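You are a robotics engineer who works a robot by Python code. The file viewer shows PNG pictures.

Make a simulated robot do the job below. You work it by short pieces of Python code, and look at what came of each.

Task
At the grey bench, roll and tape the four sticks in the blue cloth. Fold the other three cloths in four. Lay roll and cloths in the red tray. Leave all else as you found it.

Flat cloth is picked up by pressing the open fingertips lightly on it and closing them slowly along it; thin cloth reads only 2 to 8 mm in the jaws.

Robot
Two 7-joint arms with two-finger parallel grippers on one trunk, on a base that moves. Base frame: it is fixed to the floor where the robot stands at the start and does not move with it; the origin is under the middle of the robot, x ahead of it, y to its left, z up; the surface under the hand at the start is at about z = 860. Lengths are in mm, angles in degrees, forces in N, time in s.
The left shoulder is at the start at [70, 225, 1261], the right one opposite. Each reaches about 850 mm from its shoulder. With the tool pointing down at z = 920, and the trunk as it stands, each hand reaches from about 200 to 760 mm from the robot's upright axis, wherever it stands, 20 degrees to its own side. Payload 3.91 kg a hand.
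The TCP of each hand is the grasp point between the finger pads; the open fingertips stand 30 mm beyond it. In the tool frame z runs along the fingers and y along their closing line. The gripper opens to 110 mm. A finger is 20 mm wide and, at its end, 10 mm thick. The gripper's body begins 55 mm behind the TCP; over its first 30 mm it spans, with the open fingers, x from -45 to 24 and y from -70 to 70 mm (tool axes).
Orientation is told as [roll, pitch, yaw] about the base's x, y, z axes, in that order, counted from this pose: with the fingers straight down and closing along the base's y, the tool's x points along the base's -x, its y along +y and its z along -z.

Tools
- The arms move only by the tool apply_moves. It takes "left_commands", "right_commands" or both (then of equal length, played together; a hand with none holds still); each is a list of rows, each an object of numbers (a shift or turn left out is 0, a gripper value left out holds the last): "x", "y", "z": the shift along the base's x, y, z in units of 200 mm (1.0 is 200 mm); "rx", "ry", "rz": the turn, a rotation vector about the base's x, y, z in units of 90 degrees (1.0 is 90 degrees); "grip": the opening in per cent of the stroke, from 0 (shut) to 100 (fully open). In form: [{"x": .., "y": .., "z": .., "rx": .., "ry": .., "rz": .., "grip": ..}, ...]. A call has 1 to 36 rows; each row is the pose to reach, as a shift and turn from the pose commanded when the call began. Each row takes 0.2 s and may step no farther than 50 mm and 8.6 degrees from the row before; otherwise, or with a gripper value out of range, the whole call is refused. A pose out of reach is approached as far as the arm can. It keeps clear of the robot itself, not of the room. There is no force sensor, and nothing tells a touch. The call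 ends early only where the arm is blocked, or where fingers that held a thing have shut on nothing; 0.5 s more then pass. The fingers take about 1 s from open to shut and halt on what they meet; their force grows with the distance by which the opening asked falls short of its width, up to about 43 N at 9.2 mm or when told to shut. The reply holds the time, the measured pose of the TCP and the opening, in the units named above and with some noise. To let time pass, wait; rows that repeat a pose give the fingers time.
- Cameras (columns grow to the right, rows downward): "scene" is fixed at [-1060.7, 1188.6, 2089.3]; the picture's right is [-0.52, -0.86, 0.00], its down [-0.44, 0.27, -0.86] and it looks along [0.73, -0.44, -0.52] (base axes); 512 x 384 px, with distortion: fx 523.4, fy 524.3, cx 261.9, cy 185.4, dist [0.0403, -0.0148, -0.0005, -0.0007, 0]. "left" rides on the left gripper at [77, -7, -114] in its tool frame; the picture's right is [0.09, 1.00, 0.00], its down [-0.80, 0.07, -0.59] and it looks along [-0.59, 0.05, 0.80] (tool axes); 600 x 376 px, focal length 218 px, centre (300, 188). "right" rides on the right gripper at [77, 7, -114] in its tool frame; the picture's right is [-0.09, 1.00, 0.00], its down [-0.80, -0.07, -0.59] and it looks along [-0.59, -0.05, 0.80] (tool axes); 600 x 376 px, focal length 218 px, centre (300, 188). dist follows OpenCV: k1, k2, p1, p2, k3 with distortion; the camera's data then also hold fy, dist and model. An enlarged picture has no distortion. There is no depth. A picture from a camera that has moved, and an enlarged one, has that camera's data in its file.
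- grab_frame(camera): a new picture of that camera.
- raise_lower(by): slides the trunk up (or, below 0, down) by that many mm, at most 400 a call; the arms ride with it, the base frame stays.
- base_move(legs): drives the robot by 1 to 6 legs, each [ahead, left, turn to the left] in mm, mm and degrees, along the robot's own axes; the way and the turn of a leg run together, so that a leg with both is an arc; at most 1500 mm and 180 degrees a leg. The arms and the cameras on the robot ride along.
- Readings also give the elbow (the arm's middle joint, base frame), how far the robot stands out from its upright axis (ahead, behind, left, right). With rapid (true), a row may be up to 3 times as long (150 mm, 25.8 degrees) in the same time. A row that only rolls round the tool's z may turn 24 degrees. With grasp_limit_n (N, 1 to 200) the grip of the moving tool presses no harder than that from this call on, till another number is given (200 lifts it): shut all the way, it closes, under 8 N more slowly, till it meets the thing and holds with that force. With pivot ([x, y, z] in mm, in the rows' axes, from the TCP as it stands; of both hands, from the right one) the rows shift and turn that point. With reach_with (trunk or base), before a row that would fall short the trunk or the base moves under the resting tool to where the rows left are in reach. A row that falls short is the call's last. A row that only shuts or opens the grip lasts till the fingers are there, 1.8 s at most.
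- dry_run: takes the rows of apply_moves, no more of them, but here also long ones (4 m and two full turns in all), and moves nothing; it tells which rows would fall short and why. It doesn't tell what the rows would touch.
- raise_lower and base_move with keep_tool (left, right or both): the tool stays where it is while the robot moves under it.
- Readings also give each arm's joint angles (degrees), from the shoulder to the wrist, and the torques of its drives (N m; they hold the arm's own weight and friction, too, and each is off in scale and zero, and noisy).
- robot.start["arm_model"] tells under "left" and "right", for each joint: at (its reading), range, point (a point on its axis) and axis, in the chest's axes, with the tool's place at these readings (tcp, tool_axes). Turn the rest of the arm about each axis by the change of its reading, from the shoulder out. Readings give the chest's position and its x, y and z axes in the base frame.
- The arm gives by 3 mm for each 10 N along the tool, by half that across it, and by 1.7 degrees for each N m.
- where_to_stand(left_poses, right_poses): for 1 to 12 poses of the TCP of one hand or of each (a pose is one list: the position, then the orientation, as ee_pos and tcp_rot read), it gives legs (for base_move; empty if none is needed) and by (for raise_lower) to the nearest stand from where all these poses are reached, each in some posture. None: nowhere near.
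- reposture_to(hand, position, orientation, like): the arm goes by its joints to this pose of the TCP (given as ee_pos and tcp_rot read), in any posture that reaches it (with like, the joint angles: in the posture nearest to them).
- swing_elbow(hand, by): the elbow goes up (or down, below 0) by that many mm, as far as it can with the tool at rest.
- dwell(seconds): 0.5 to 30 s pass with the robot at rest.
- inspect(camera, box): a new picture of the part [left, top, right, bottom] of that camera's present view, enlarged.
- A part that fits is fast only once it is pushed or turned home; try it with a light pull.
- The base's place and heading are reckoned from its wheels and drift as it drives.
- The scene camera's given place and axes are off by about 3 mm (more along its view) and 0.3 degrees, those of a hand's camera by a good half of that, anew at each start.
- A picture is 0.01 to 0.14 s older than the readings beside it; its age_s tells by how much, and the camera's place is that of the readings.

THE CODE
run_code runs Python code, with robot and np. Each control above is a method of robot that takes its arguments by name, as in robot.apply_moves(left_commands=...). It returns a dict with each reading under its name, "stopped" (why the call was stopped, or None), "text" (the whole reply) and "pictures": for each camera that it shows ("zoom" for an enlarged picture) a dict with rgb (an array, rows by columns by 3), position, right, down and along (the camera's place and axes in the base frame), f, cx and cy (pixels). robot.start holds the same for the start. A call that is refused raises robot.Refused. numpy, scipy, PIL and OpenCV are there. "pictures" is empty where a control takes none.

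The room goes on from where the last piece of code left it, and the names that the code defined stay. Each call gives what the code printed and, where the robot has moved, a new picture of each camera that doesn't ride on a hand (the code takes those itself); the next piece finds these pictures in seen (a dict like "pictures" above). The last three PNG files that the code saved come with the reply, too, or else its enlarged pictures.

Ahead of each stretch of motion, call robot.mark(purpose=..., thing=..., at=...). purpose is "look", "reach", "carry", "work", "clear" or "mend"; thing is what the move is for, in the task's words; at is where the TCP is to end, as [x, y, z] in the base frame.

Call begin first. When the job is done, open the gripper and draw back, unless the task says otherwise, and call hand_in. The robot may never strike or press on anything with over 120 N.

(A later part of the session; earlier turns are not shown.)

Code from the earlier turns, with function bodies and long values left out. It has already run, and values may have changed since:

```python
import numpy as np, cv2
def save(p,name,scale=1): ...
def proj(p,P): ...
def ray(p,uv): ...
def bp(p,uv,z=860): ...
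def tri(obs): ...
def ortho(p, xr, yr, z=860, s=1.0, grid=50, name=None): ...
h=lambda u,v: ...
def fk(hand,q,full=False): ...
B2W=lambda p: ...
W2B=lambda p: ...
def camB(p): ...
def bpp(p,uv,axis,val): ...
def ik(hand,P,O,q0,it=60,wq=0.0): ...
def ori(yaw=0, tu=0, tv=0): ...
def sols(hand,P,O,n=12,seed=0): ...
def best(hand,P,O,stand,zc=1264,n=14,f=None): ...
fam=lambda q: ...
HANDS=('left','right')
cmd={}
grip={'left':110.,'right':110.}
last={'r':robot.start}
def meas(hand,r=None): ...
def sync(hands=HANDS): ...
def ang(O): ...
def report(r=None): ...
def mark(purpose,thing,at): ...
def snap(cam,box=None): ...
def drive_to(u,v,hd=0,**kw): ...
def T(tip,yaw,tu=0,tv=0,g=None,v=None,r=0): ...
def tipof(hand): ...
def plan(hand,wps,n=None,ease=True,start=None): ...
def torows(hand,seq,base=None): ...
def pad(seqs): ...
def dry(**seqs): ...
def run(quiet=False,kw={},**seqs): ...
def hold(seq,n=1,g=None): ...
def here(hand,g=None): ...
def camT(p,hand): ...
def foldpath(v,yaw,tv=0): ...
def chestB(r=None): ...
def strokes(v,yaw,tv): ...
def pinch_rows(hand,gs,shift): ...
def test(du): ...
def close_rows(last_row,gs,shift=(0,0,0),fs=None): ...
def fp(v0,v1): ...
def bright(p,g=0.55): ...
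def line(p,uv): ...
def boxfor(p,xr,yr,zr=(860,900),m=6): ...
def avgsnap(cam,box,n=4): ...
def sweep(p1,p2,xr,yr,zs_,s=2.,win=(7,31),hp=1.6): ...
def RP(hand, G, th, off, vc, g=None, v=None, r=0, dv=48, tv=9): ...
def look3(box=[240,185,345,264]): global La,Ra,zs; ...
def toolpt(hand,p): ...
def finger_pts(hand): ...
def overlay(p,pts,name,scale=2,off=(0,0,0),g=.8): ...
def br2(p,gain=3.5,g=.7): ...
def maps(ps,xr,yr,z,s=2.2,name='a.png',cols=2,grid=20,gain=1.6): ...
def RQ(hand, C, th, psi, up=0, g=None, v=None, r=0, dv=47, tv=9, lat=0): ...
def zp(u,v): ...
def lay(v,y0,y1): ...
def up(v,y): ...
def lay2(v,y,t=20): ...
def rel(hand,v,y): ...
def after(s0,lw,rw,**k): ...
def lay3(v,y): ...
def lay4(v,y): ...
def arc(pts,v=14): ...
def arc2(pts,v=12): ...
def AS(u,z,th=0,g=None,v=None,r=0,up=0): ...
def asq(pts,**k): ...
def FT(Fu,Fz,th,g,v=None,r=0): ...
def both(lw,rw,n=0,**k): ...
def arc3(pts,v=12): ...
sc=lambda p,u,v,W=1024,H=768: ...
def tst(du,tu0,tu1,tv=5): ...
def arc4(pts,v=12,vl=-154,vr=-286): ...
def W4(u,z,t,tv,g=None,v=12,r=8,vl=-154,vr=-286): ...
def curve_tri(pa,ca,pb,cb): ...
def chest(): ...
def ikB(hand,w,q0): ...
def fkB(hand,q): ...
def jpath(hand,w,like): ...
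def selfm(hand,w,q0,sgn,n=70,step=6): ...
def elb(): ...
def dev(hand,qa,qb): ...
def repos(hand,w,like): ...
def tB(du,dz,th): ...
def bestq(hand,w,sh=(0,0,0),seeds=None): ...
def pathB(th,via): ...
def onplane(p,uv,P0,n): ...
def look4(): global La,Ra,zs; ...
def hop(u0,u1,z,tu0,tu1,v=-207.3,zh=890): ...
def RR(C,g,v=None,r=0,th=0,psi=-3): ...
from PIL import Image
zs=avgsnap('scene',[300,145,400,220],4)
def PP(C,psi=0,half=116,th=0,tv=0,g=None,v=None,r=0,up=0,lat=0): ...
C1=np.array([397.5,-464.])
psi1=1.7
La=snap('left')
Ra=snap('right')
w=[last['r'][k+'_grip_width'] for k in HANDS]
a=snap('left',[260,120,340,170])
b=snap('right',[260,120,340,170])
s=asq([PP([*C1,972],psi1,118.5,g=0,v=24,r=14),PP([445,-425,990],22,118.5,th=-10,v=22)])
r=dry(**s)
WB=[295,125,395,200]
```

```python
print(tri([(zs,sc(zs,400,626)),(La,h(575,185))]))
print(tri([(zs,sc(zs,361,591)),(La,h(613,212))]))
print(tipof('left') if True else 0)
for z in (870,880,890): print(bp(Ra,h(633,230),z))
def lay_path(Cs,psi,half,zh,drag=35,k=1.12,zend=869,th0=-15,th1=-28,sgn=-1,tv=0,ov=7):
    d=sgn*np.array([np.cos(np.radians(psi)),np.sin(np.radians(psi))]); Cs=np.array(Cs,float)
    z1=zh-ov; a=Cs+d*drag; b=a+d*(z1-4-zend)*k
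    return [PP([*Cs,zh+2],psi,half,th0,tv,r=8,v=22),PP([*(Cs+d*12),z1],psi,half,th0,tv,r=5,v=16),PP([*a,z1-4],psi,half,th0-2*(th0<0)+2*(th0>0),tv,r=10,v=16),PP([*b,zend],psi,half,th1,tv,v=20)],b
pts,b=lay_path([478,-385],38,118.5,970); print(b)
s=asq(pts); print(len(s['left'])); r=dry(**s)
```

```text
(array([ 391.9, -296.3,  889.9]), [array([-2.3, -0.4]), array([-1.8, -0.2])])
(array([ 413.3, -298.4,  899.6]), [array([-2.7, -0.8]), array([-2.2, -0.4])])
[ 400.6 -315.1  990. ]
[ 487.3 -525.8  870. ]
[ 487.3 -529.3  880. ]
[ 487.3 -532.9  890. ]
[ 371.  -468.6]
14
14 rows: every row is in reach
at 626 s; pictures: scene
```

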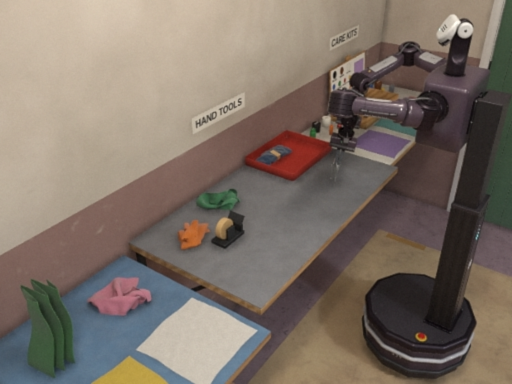

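```python
pts,b=lay_path([482,-382],38,118.5,960,drag=38,k=1.15); print(b)
mark('work','white cloth',[*b,895])
d=-np.array([np.cos(np.radians(38)),np.sin(np.radians(38))])
mid=PP([*(np.array([482,-382])+d*62),930],38,118.5,-20,v=16)
s=asq(pts[:3]+[mid]); r=dry(**s)
if 'every row' in r['text']:
    try: run(**s)
    except RuntimeError: pass
look3(WB)
```

```text
[ 379.6 -462. ]
10 rows: every row is in reach
t 628.3 stopped None
left [ 351.5 -333.8  958.1] [-53.8 -16.  -11.8] err [-0.6 -0.7 -0.1] w 2.1 q [  96.   24. -123.  120.  -74.  -25.  134.]
right [ 497.5 -521.1  958. ] [126.2 -15.9 -11.9] err [-0.5 -1.2 -0.2] w 2.5 q [  92.   25. -117.   94.  -47.  -10.   29.]
stand [ -30.8 -478.7] 0.2 chest z 1334.6
at 628 s; pictures: scene, a.png, b.png, c.png
```

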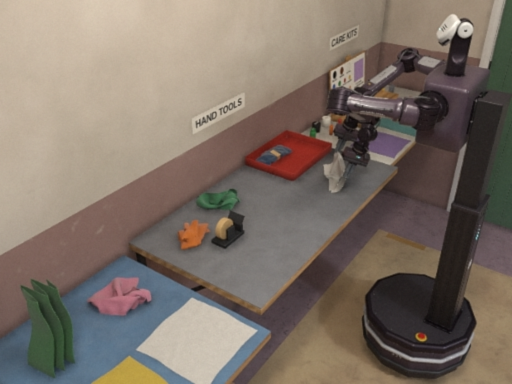

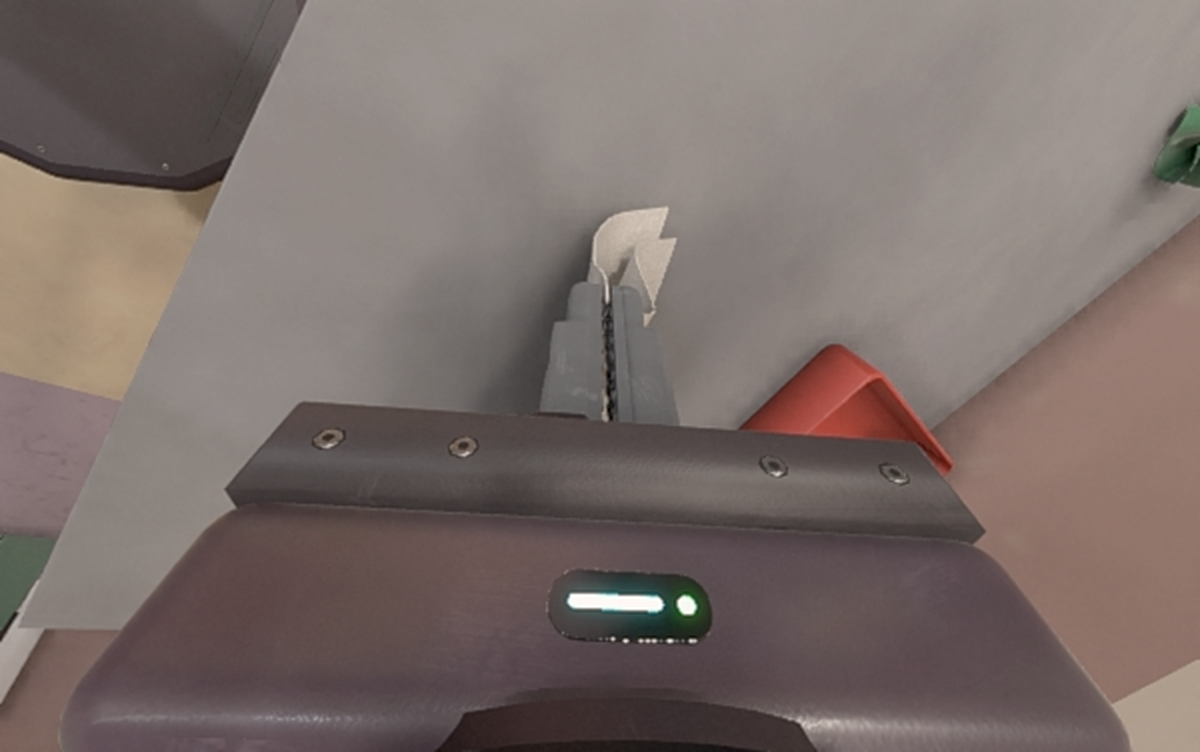

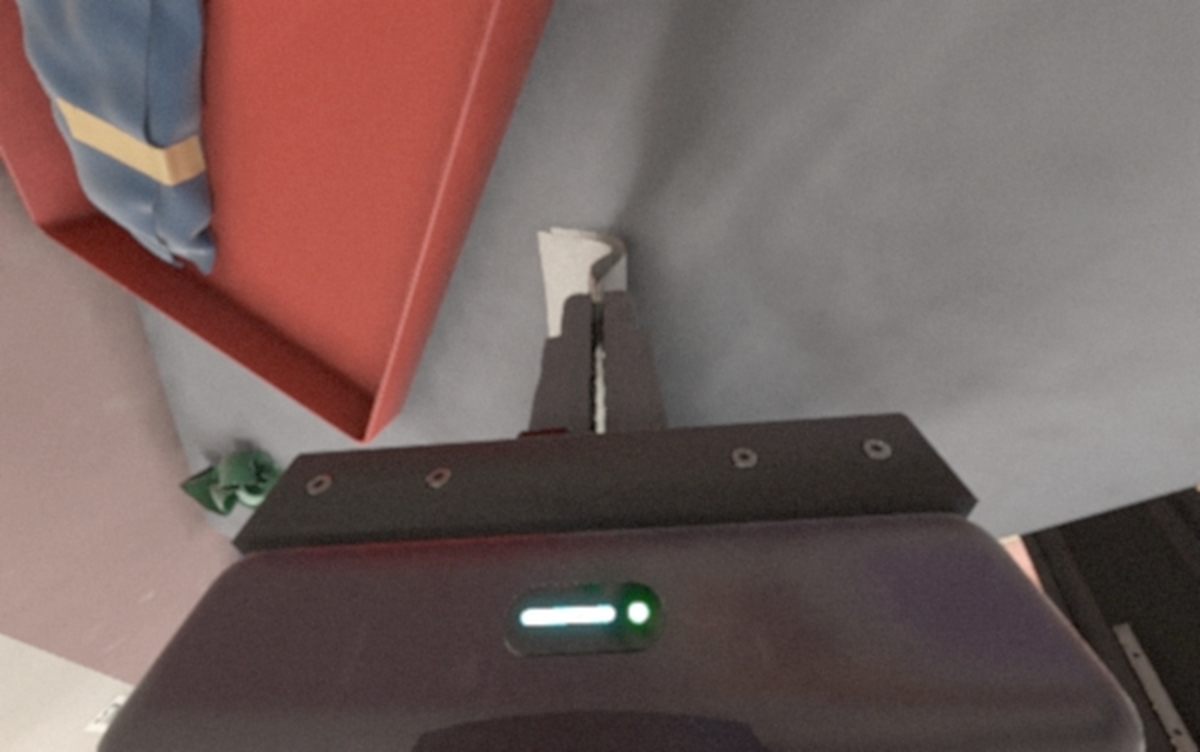

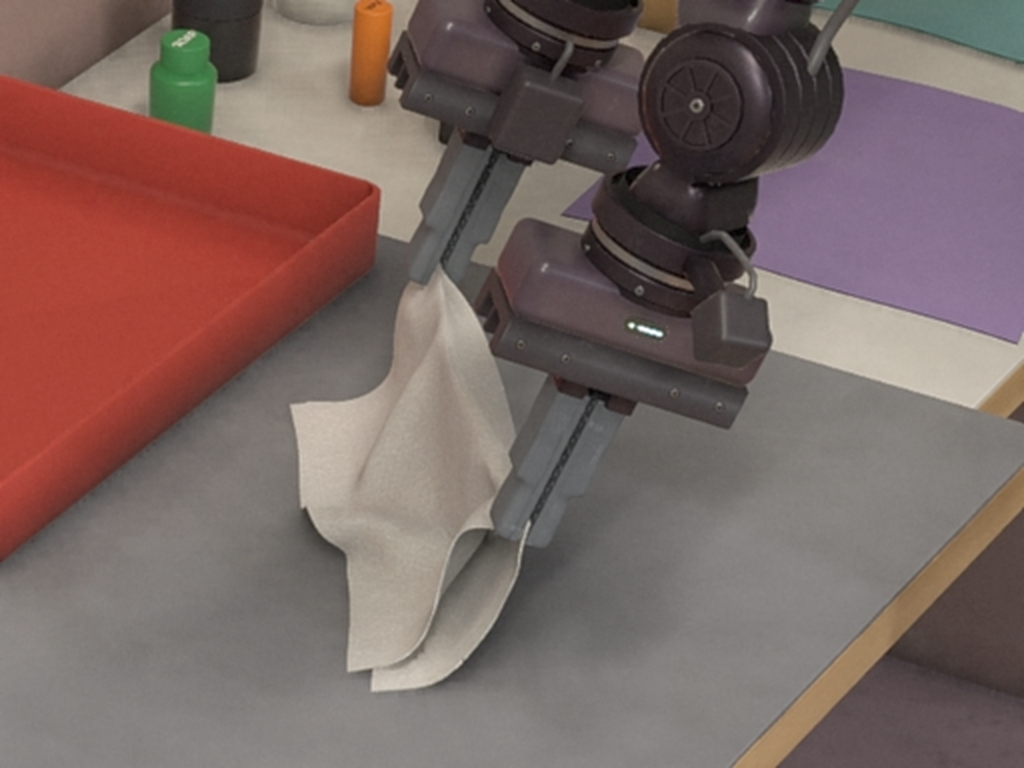

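```python
b=np.array([482,-382])+d*132; print(b)
s=asq([PP([*b,869.5],38,118.5,-26,v=18)]); r=dry(**s)
if 'every row' in r['text']:
    try: run(**s)
    except RuntimeError: pass
print(elb())
look3([300,140,400,215])
```

```text
[ 378.  -463.3]
7 rows: every row is in reach
t 630.8 stopped None
left [ 294.2 -378.5  896.8] [-55.1 -21.  -15.4] err [-0.5 -0.6  0.3] w 2.1 q [  88.    0. -132.  114.  -76.  -31.  156.]
right [ 440.2 -565.5  897. ] [125.  -21.1 -15.5] err [-0.4 -0.7  0.5] w 2.5 q [  85.   37. -124.  105.  -29.  -24.   19.]
stand [ -30.8 -478.7] 0.2 chest z 1334.9
{'left': (array([ 339., -266., 1308.]), array([  88.,    0., -132.,  114.,  -76.,  -31.,  156.])), 'right': (array([ 290., -870., 1298.]), array([  85.,   37., -124.,  105.,  -29.,  -24.,   19.]))} 630.8
None
at 631 s; pictures: scene, a.png, b.png, c.png
```

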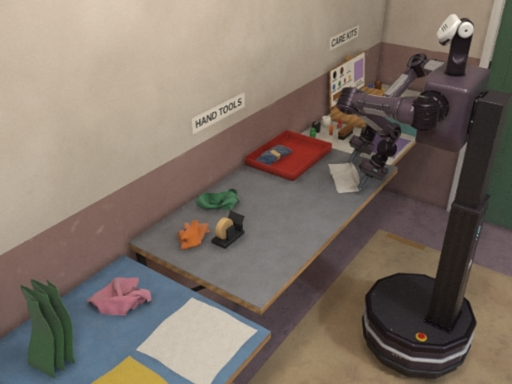

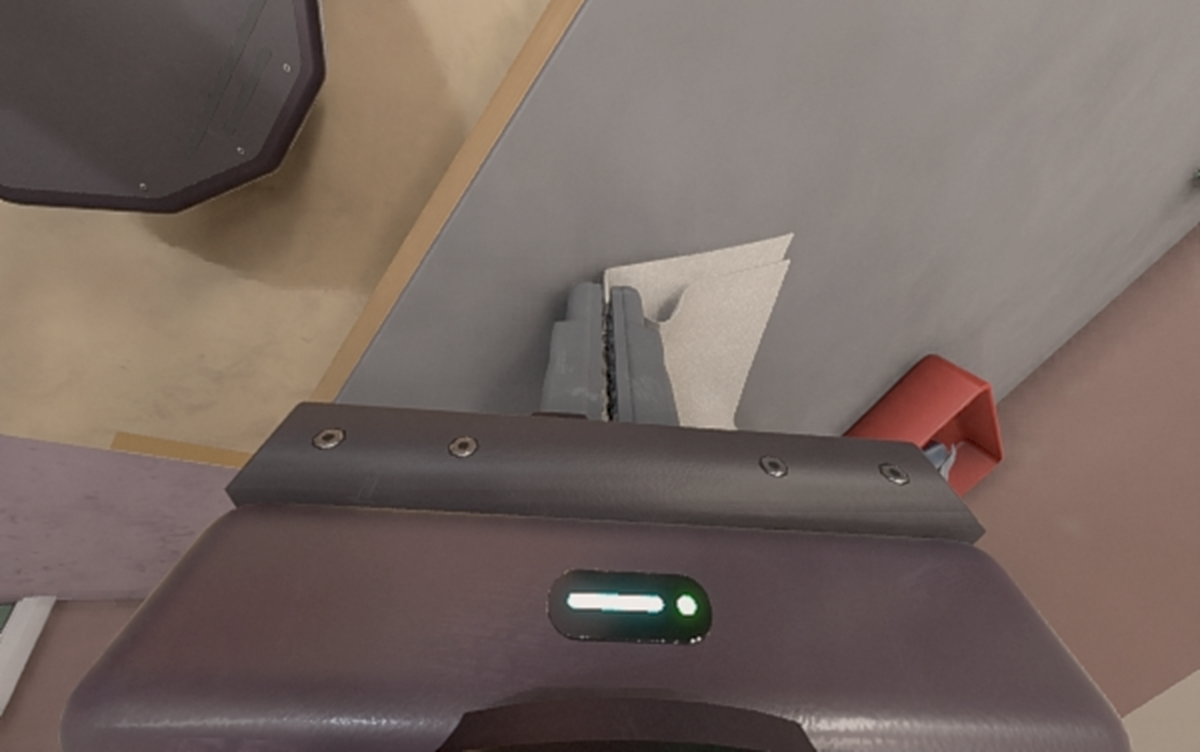

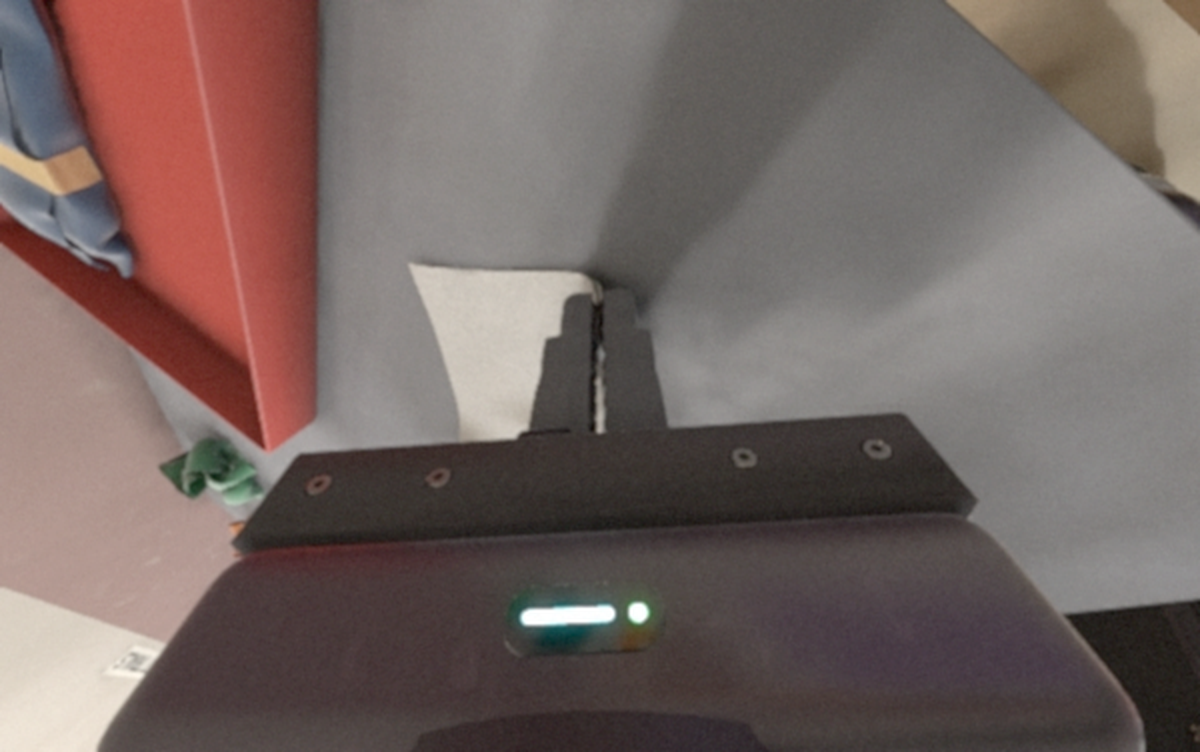

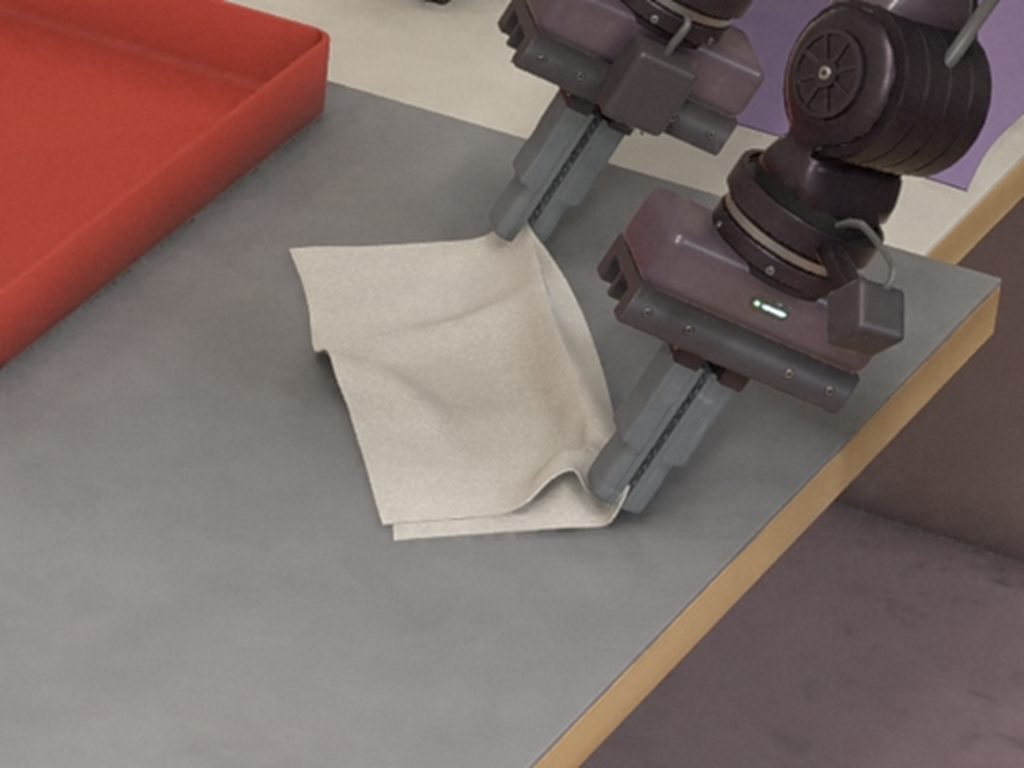

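```python
mark('clear','white cloth',[*(b+d*20),940])
for k in HANDS: grip[k]=3.
s=asq([PP([*b,872.5],38,118.5,-26,g=22)],n=2); s={k:hold(v,2) for k,v in s.items()}
s=after(s,*[[w] for w in PP([*b,872.5],38,120,-22,g=26,up=42,v=18)])
r=dry(**s)
try: run(**s,kw=dict(grasp_limit_n=200))
except RuntimeError: pass
look3([300,140,400,215])
```

```text
8 rows: every row is in reach
t 632.9 stopped None
left [ 282.4 -385.7  939.3] [-54.3 -17.7 -13.6] err [-0.4 -0.4  0. ] w 25.1 q [  96.    2. -128.  122.  -75.  -24.  159.]
right [ 430.2 -574.8  938.9] [125.8 -17.7 -13.2] err [-0.4 -0.4 -0.4] w 24.6 q [  91.   39. -122.  110.  -40.  -20.   26.]
stand [ -30.8 -478.7] 0.2 chest z 1335.4
at 633 s; pictures: scene, a.png, b.png, c.png
```

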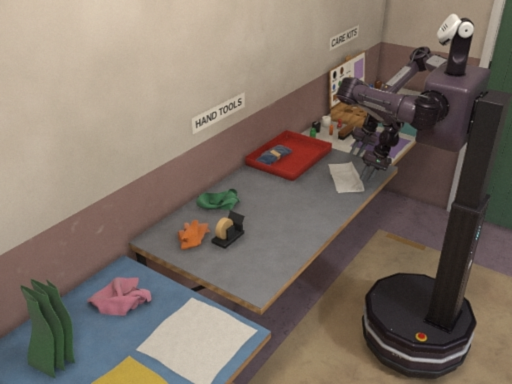

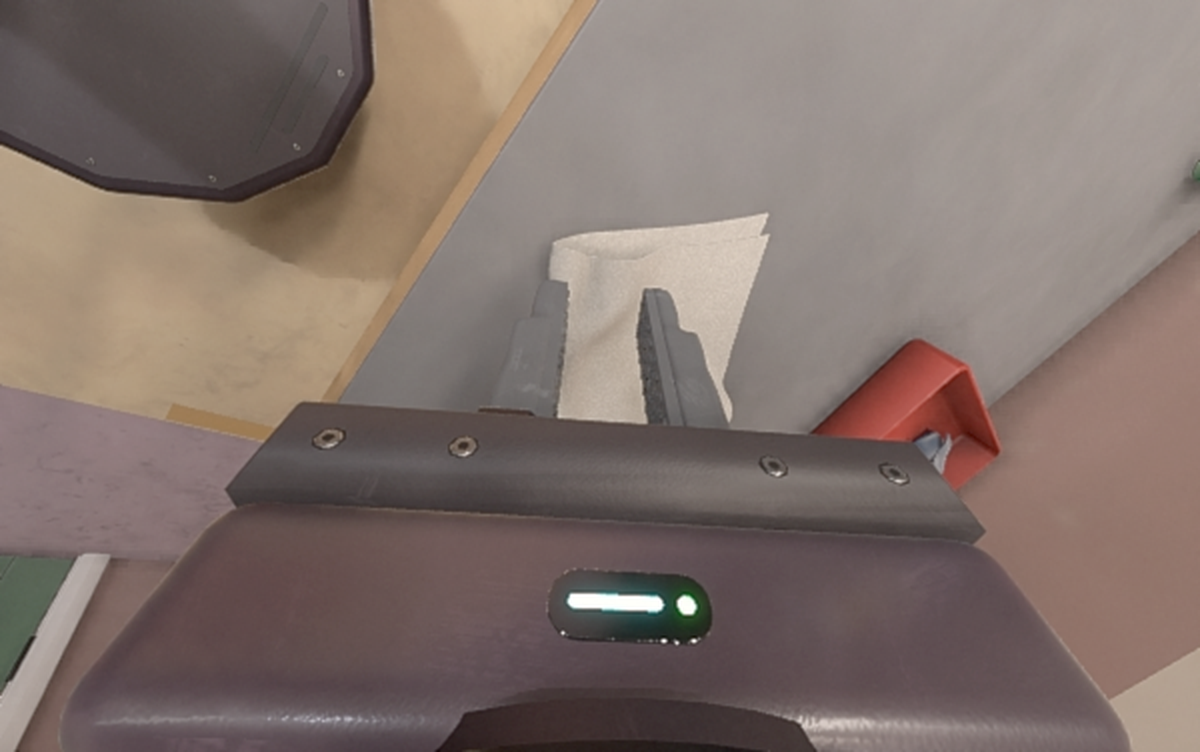

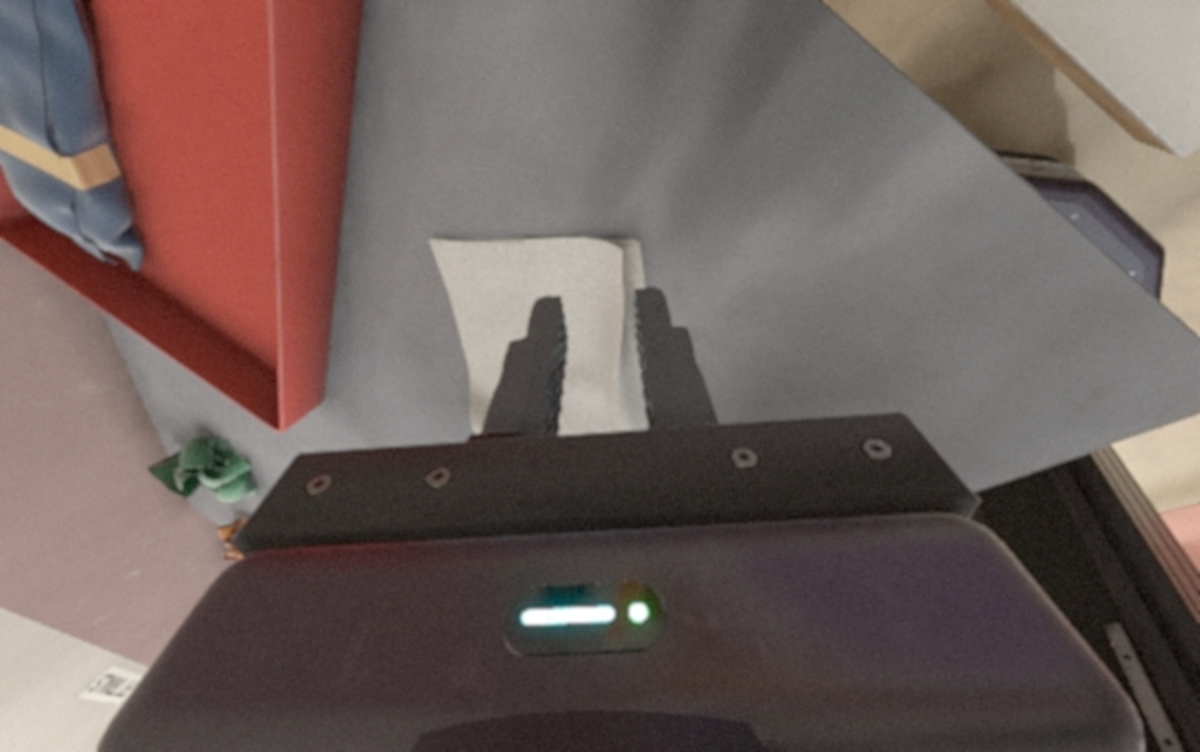

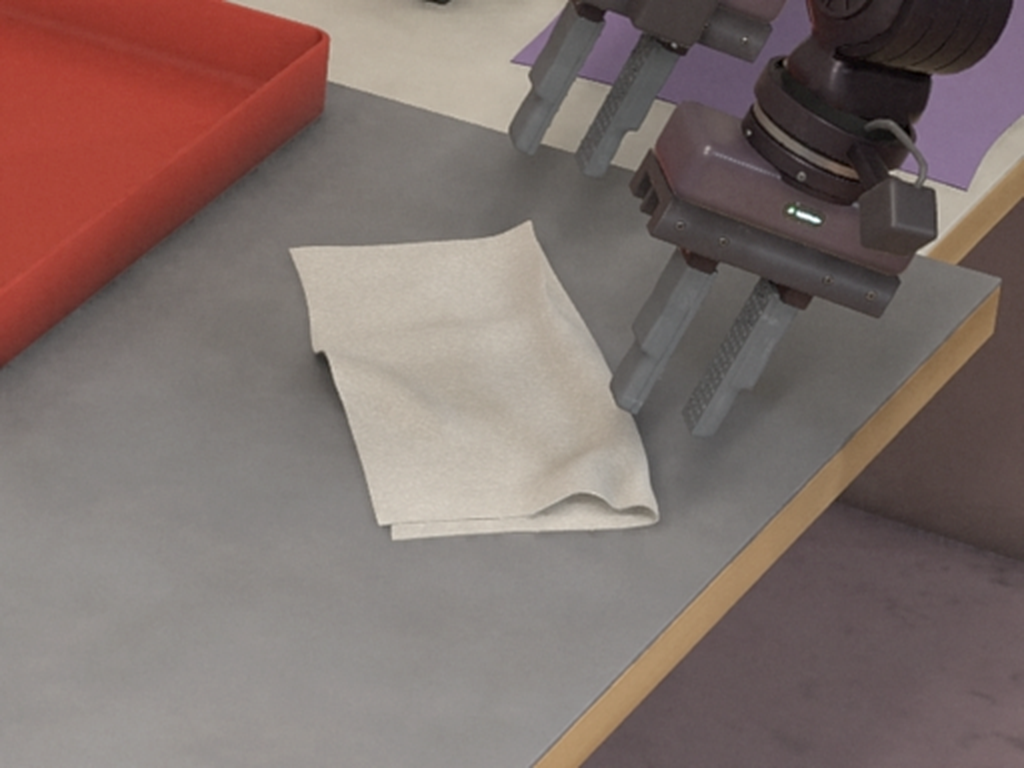

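```python
zs=avgsnap('scene',[300,140,400,215],3)
maps([zs,La,Ra],(250,560),(-610,-280),863,s=1.6,gain=1.1,cols=3)
print('hemL bottom',bp(La,h(768,213),861),'hemL top',bp(La,h(771,235),863),'foldL',bp(La,h(553,243),866))
print('hemR',bp(Ra,h(430,239),862),'foldR',bp(Ra,h(639,241),864),bp(Ra,h(621,247),885))
print(tri([(zs,sc(zs,531,221)),(Ra,h(621,247))]))
z1=avgsnap('right',[270,100,350,150],4); z2=avgsnap('scene',[340,155,372,179],4)
Image.fromarray(br2(z1,1.1,.9)).resize((1200,752)).save('b.png'); Image.fromarray(br2(z2,1.1,.9)).resize((1024,768)).save('c.png')
```

```text
hemL bottom [ 369.7 -294.5  861. ] hemL top [ 380.3 -300.4  863. ] foldL [ 280.9 -373.8  866. ]
hemR [ 535.2 -498.6  862. ] foldR [ 444.5 -576.1  864. ] [ 448.  -579.8  885. ]
(array([ 444.9, -575.6,  874.2]), [array([-4.2, -1.3]), array([4.6, 1.5])])
at 633 s; pictures: a.png, b.png, c.png
```

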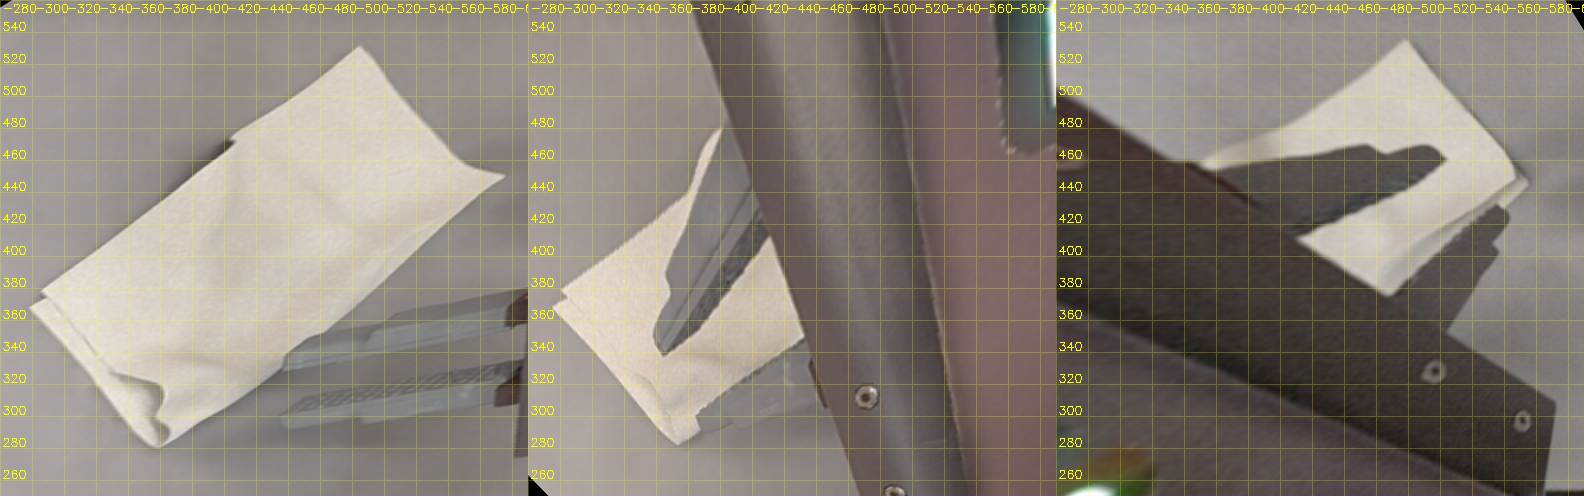

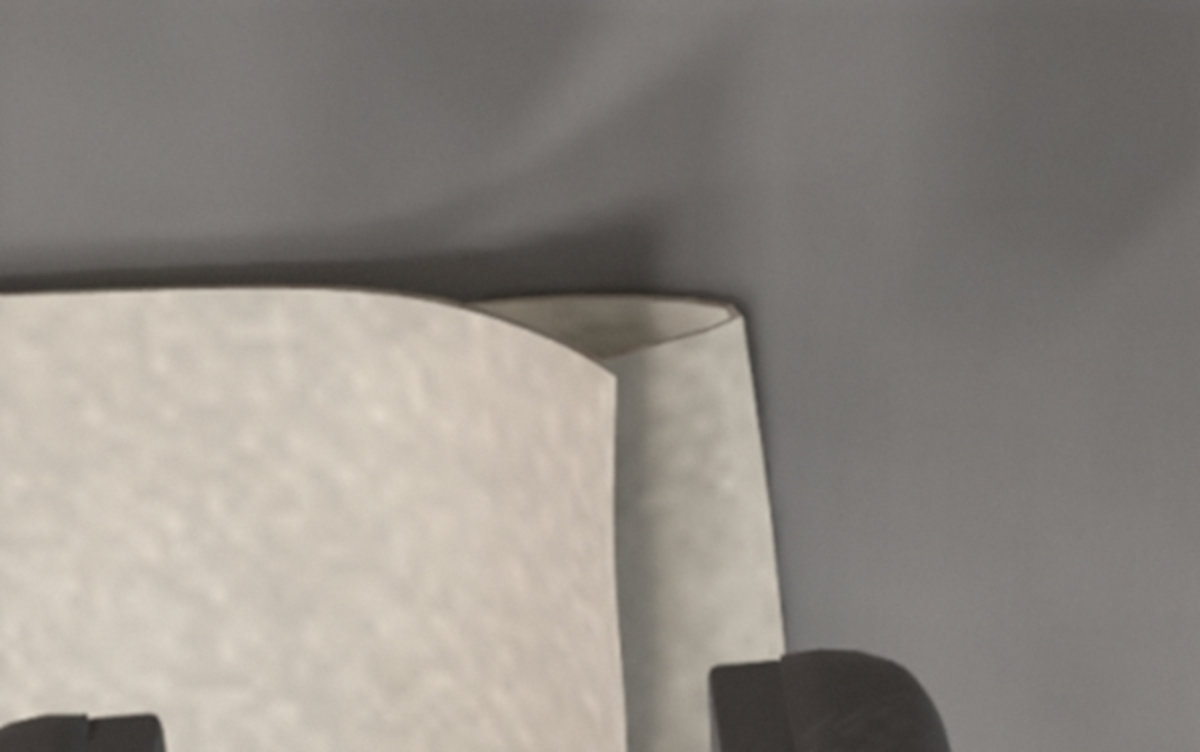

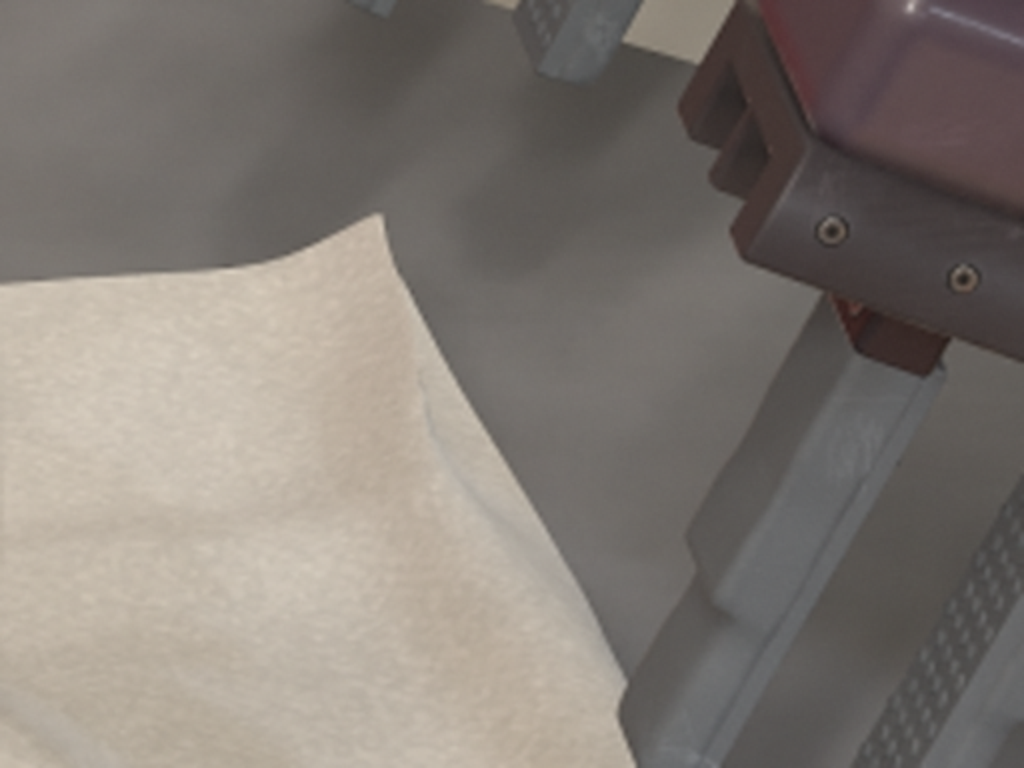

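```python
C2=np.array([408.8,-436.5]); psi2=-50.5
mark('reach','white cloth',[*C2,935])
s=asq([PP([392,-452,928],8,105,-9,3,g=40,r=40),PP([405,-440,925],-25,76,-2,7,g=52,r=30),PP([*C2,905],psi2,47.5,0,9.5,g=58)])
print(len(s['left'])); r=dry(**s)
if 'every row' in r['text']: run(**s,kw=dict(grasp_limit_n=200))
look3([300,140,400,215])
maps([La,Ra],(250,560),(-610,-280),863,s=2.2,gain=1.1,name='b.png')
```

```text
13
13 rows: every row is in reach
t 635.9 stopped None
left [ 449.2 -403.3  934.6] [-141.2    7.7    6.1] err [-0.1 -0.1  0. ] w 57.1 q [  97.   16. -127.   85.  -52.   18.   19.]
right [ 367.7 -470.   934.8] [38.9 -7.4 -6.1] err [-0.7 -0.2  0.2] w 57.1 q [  78.   18. -104.  102.  -68.  -22.  132.]
stand [ -30.8 -478.7] 0.2 chest z 1335.1
at 636 s; pictures: scene, a.png, c.png, b.png
```

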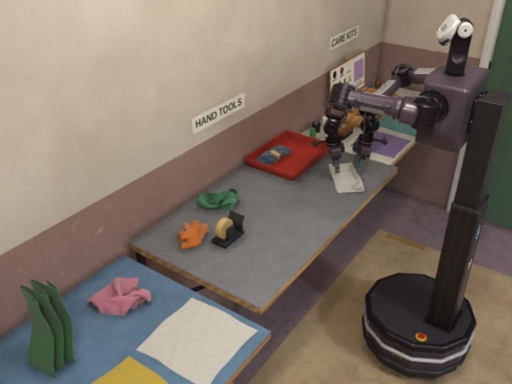

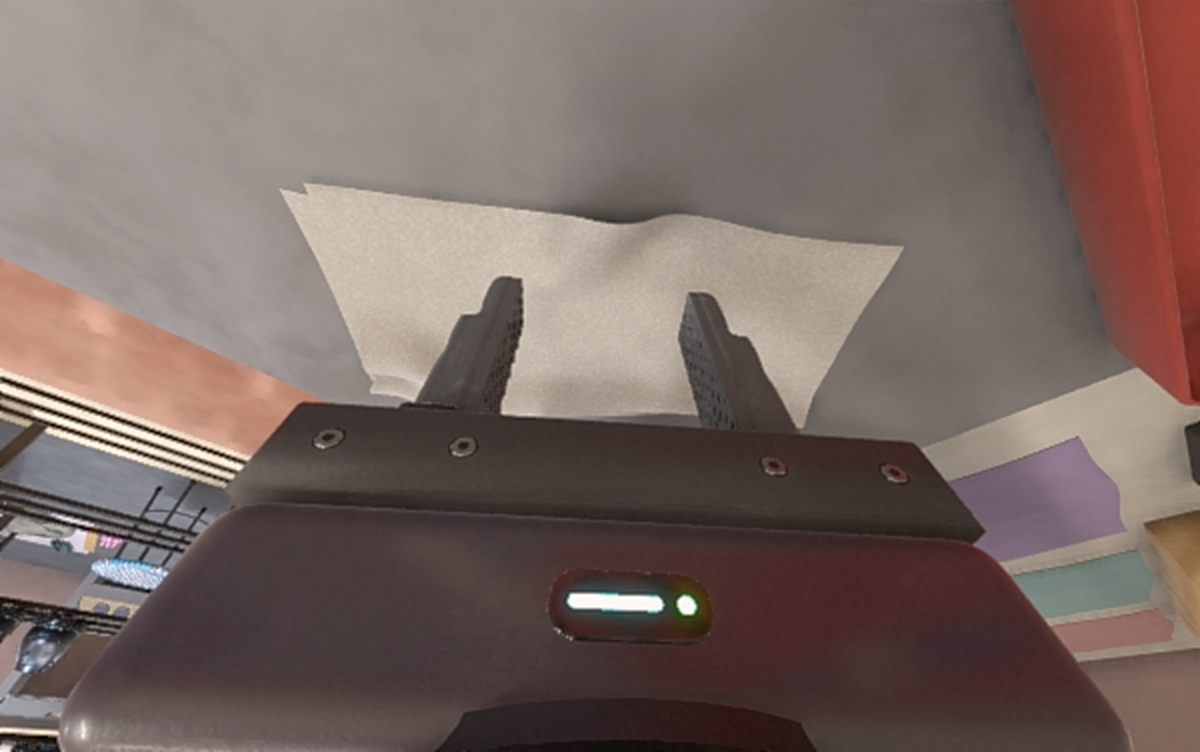

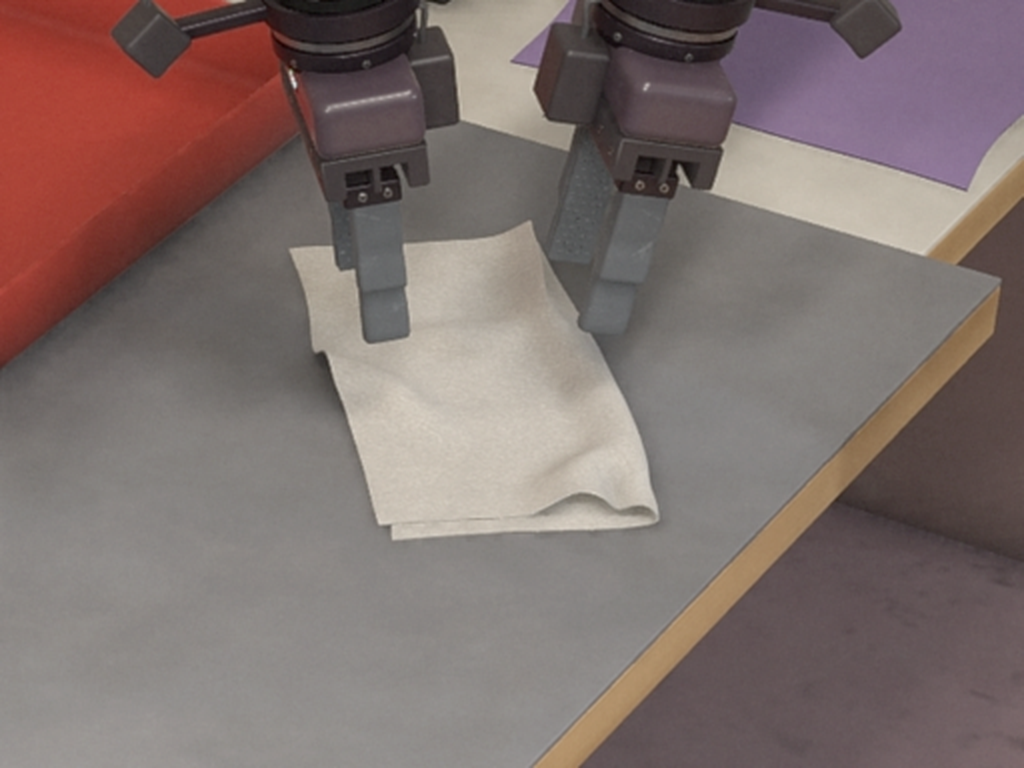

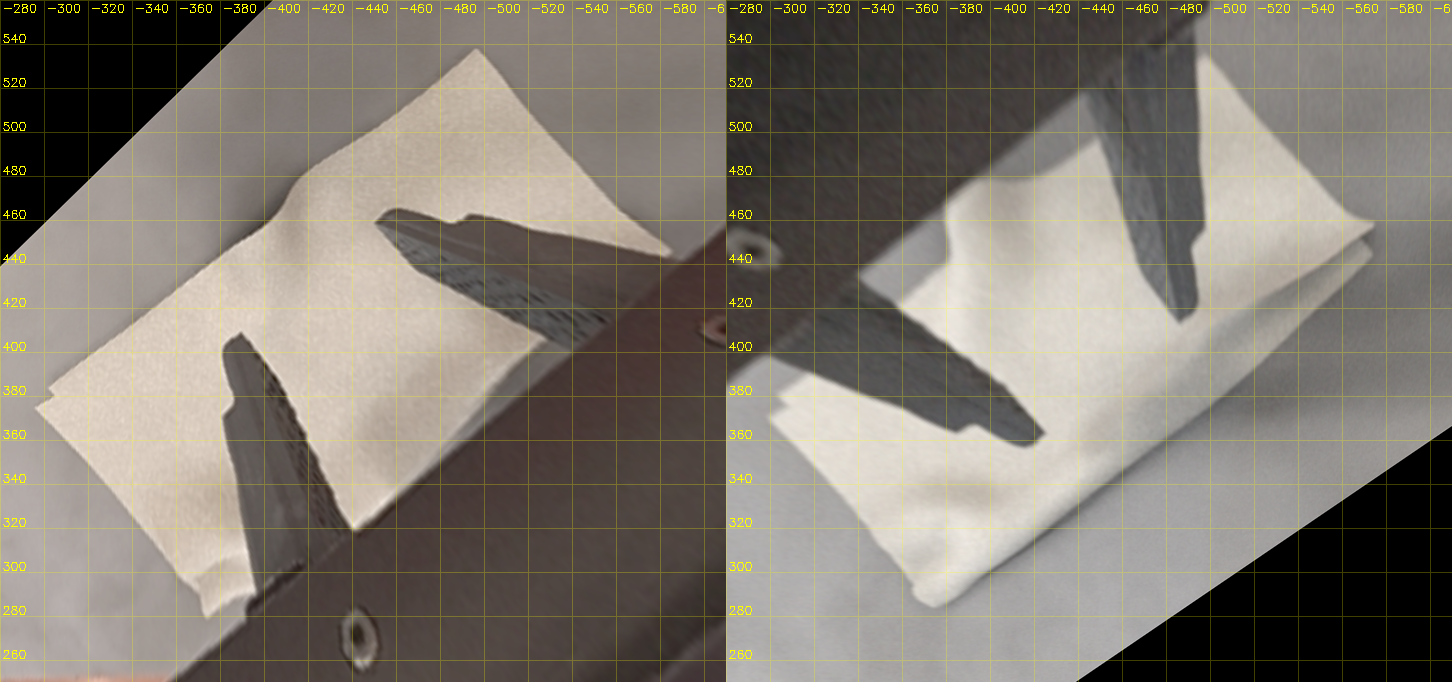

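```python
def pinch_rows(hand,g0,dz=0.8,step=5.5,shift=(0,0,0)):
    P,O=cmd[hand]; gs=list(np.arange(g0-step,12,-step))+[0,0,0]
    fs=np.linspace(0,1,len(gs)+1)[1:]
    return [(P+(np.array([0,0,dz])+np.array(shift))*f,O,float(g)) for g,f in zip(gs,fs)]
def settle(hands=HANDS,tmax=4):
    t0=last['r']['time']; prev=np.array([last['r'][k+'_grip_width'] for k in hands])
    while last['r']['time']-t0<tmax:
        if prev.max()<7.5: break
        last['r']=robot.dwell(seconds=0.5); w=np.array([last['r'][k+'_grip_width'] for k in hands]); print(last['r']['time'],w)
        if np.abs(w-prev).max()<0.6: break
        prev=w
def tips2(name='a.png',box=[255,115,345,172],n=2):
    a=avgsnap('left',box,n); b=avgsnap('right',box,n)
    Image.fromarray(np.hstack([br2(a,1.15,.8),br2(b,1.15,.8)])).save(name)
mark('reach','white cloth',[*C2,891])
s=asq([PP([*C2,876],psi2,47.5,0,9.5,g=58,r=4),PP([*C2,860.8],psi2,47.5,0,9.5,g=58,v=7)])
run(**s)
mark('work','white cloth',[*C2,891])
s={k:pinch_rows(k,58) for k in HANDS}
try: run(**s,kw=dict(grasp_limit_n=25))
except RuntimeError: pass
settle()
look3([300,140,400,215]); tips2('a.png')
maps([La,Ra],(250,560),(-610,-280),863,s=2.2,gain=1.1,name='b.png')
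```

```text
t 637.2 stopped None
left [ 448.6 -402.9  892.2] [-141.1    7.6    6.1] err [-0.6  0.2  1.8] w 57.1 q [  89.   16. -126.   79.  -52.   15.   15.]
right [ 367.9 -469.5  892.2] [39.  -7.5 -6.3] err [-0.4  0.4  1.8] w 57.0 q [  74.   17. -107.   97.  -62.  -24.  127.]
stand [ -30.8 -478.7] 0.3 chest z 1337.3
t 652.1 stopped None
left [ 448.9 -403.6  892.2] [-140.9    7.6    6.1] err [-0.4 -0.4  1. ] w 2.5 q [  89.   16. -125.   79.  -52.   14.   15.]
right [ 368.3 -469.6  892.3] [39.  -7.4 -6.1] err [-0.   0.3  1.1] w 2.7 q [  74.   17. -107.   97.  -62.  -24.  127.]
stand [ -30.8 -478.7] 0.3 chest z 1337.1
at 652 s; pictures: scene, c.png, a.png, b.png
```

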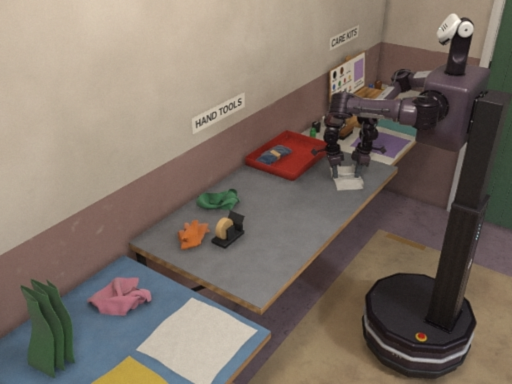

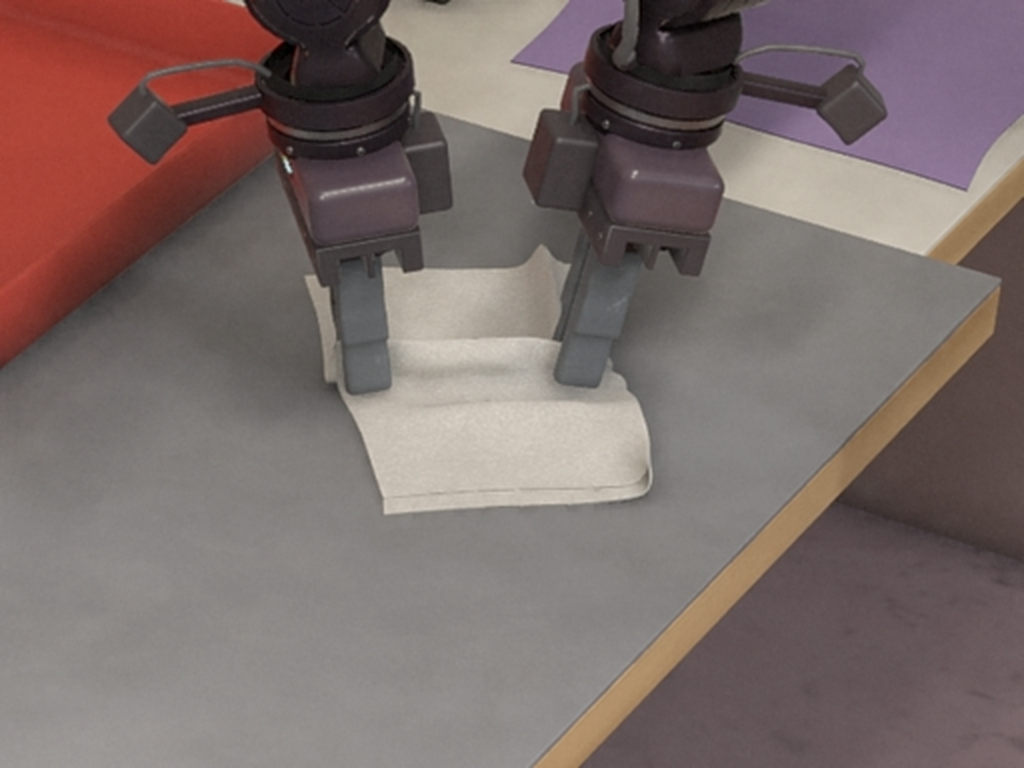

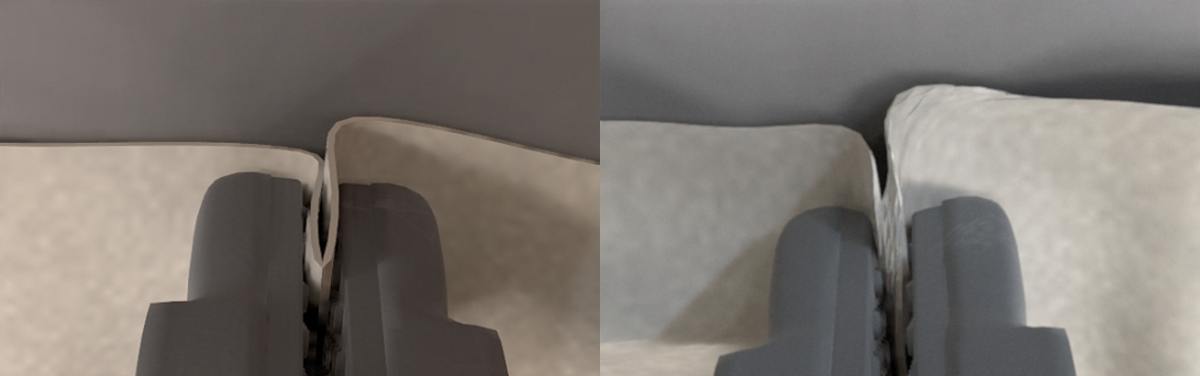

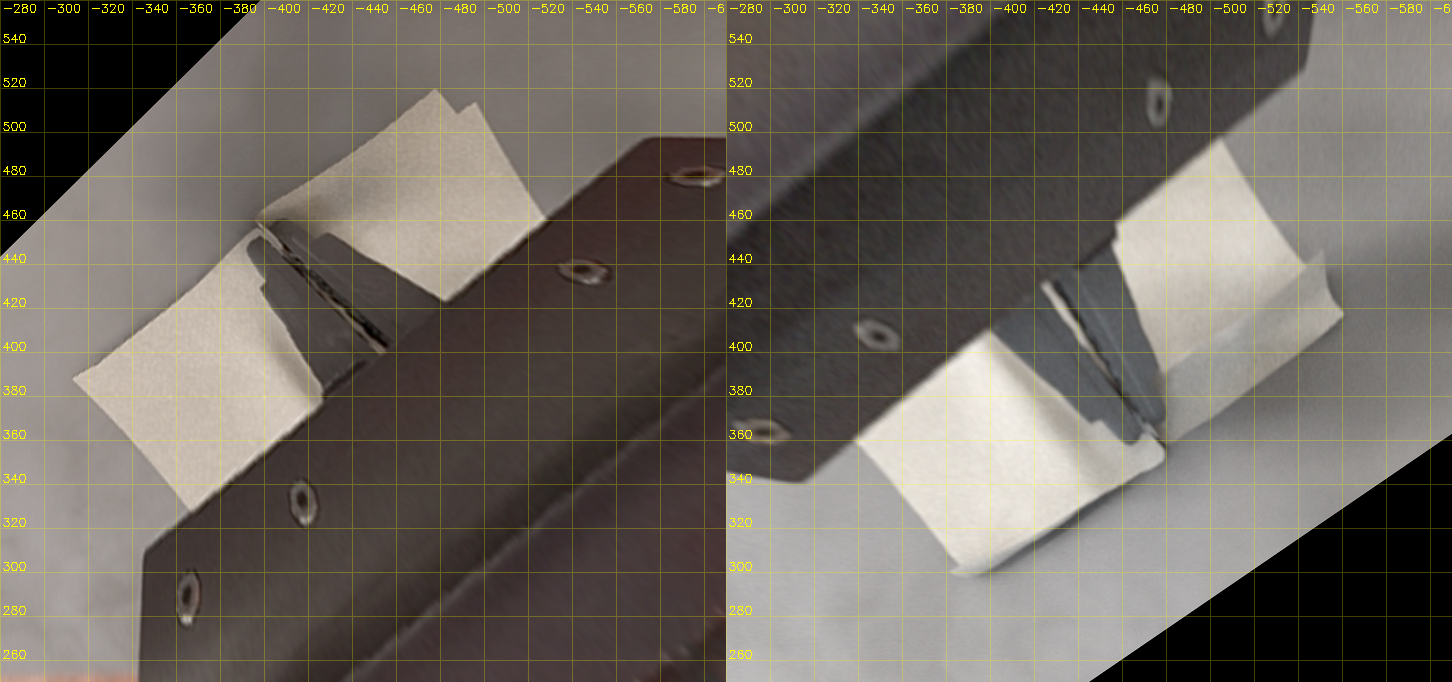

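```python
mark('work','white cloth',[430,-470,1020])
s=asq([PP([*C2,905],psi2,47.8,0,9.5,g=0,v=14)])
try: run(**s)
except RuntimeError: pass
look3([305,140,385,200]); tips2('a.png',[235,90,365,172])
```

```text
t 653.5 stopped None
left [ 448.9 -402.6  934.9] [-140.9    7.6    6.1] err [-0.6  0.4  0.3] w 2.5 q [  94.   18. -123.   84.  -56.   16.   17.]
right [ 367.7 -469.5  934.7] [39.  -7.3 -6.1] err [-0.4  0.6  0.1] w 2.7 q [  78.   18. -104.  102.  -68.  -21.  132.]
stand [ -30.8 -478.7] 0.2 chest z 1335.9
at 654 s; pictures: scene, b.png, c.png, a.png
```

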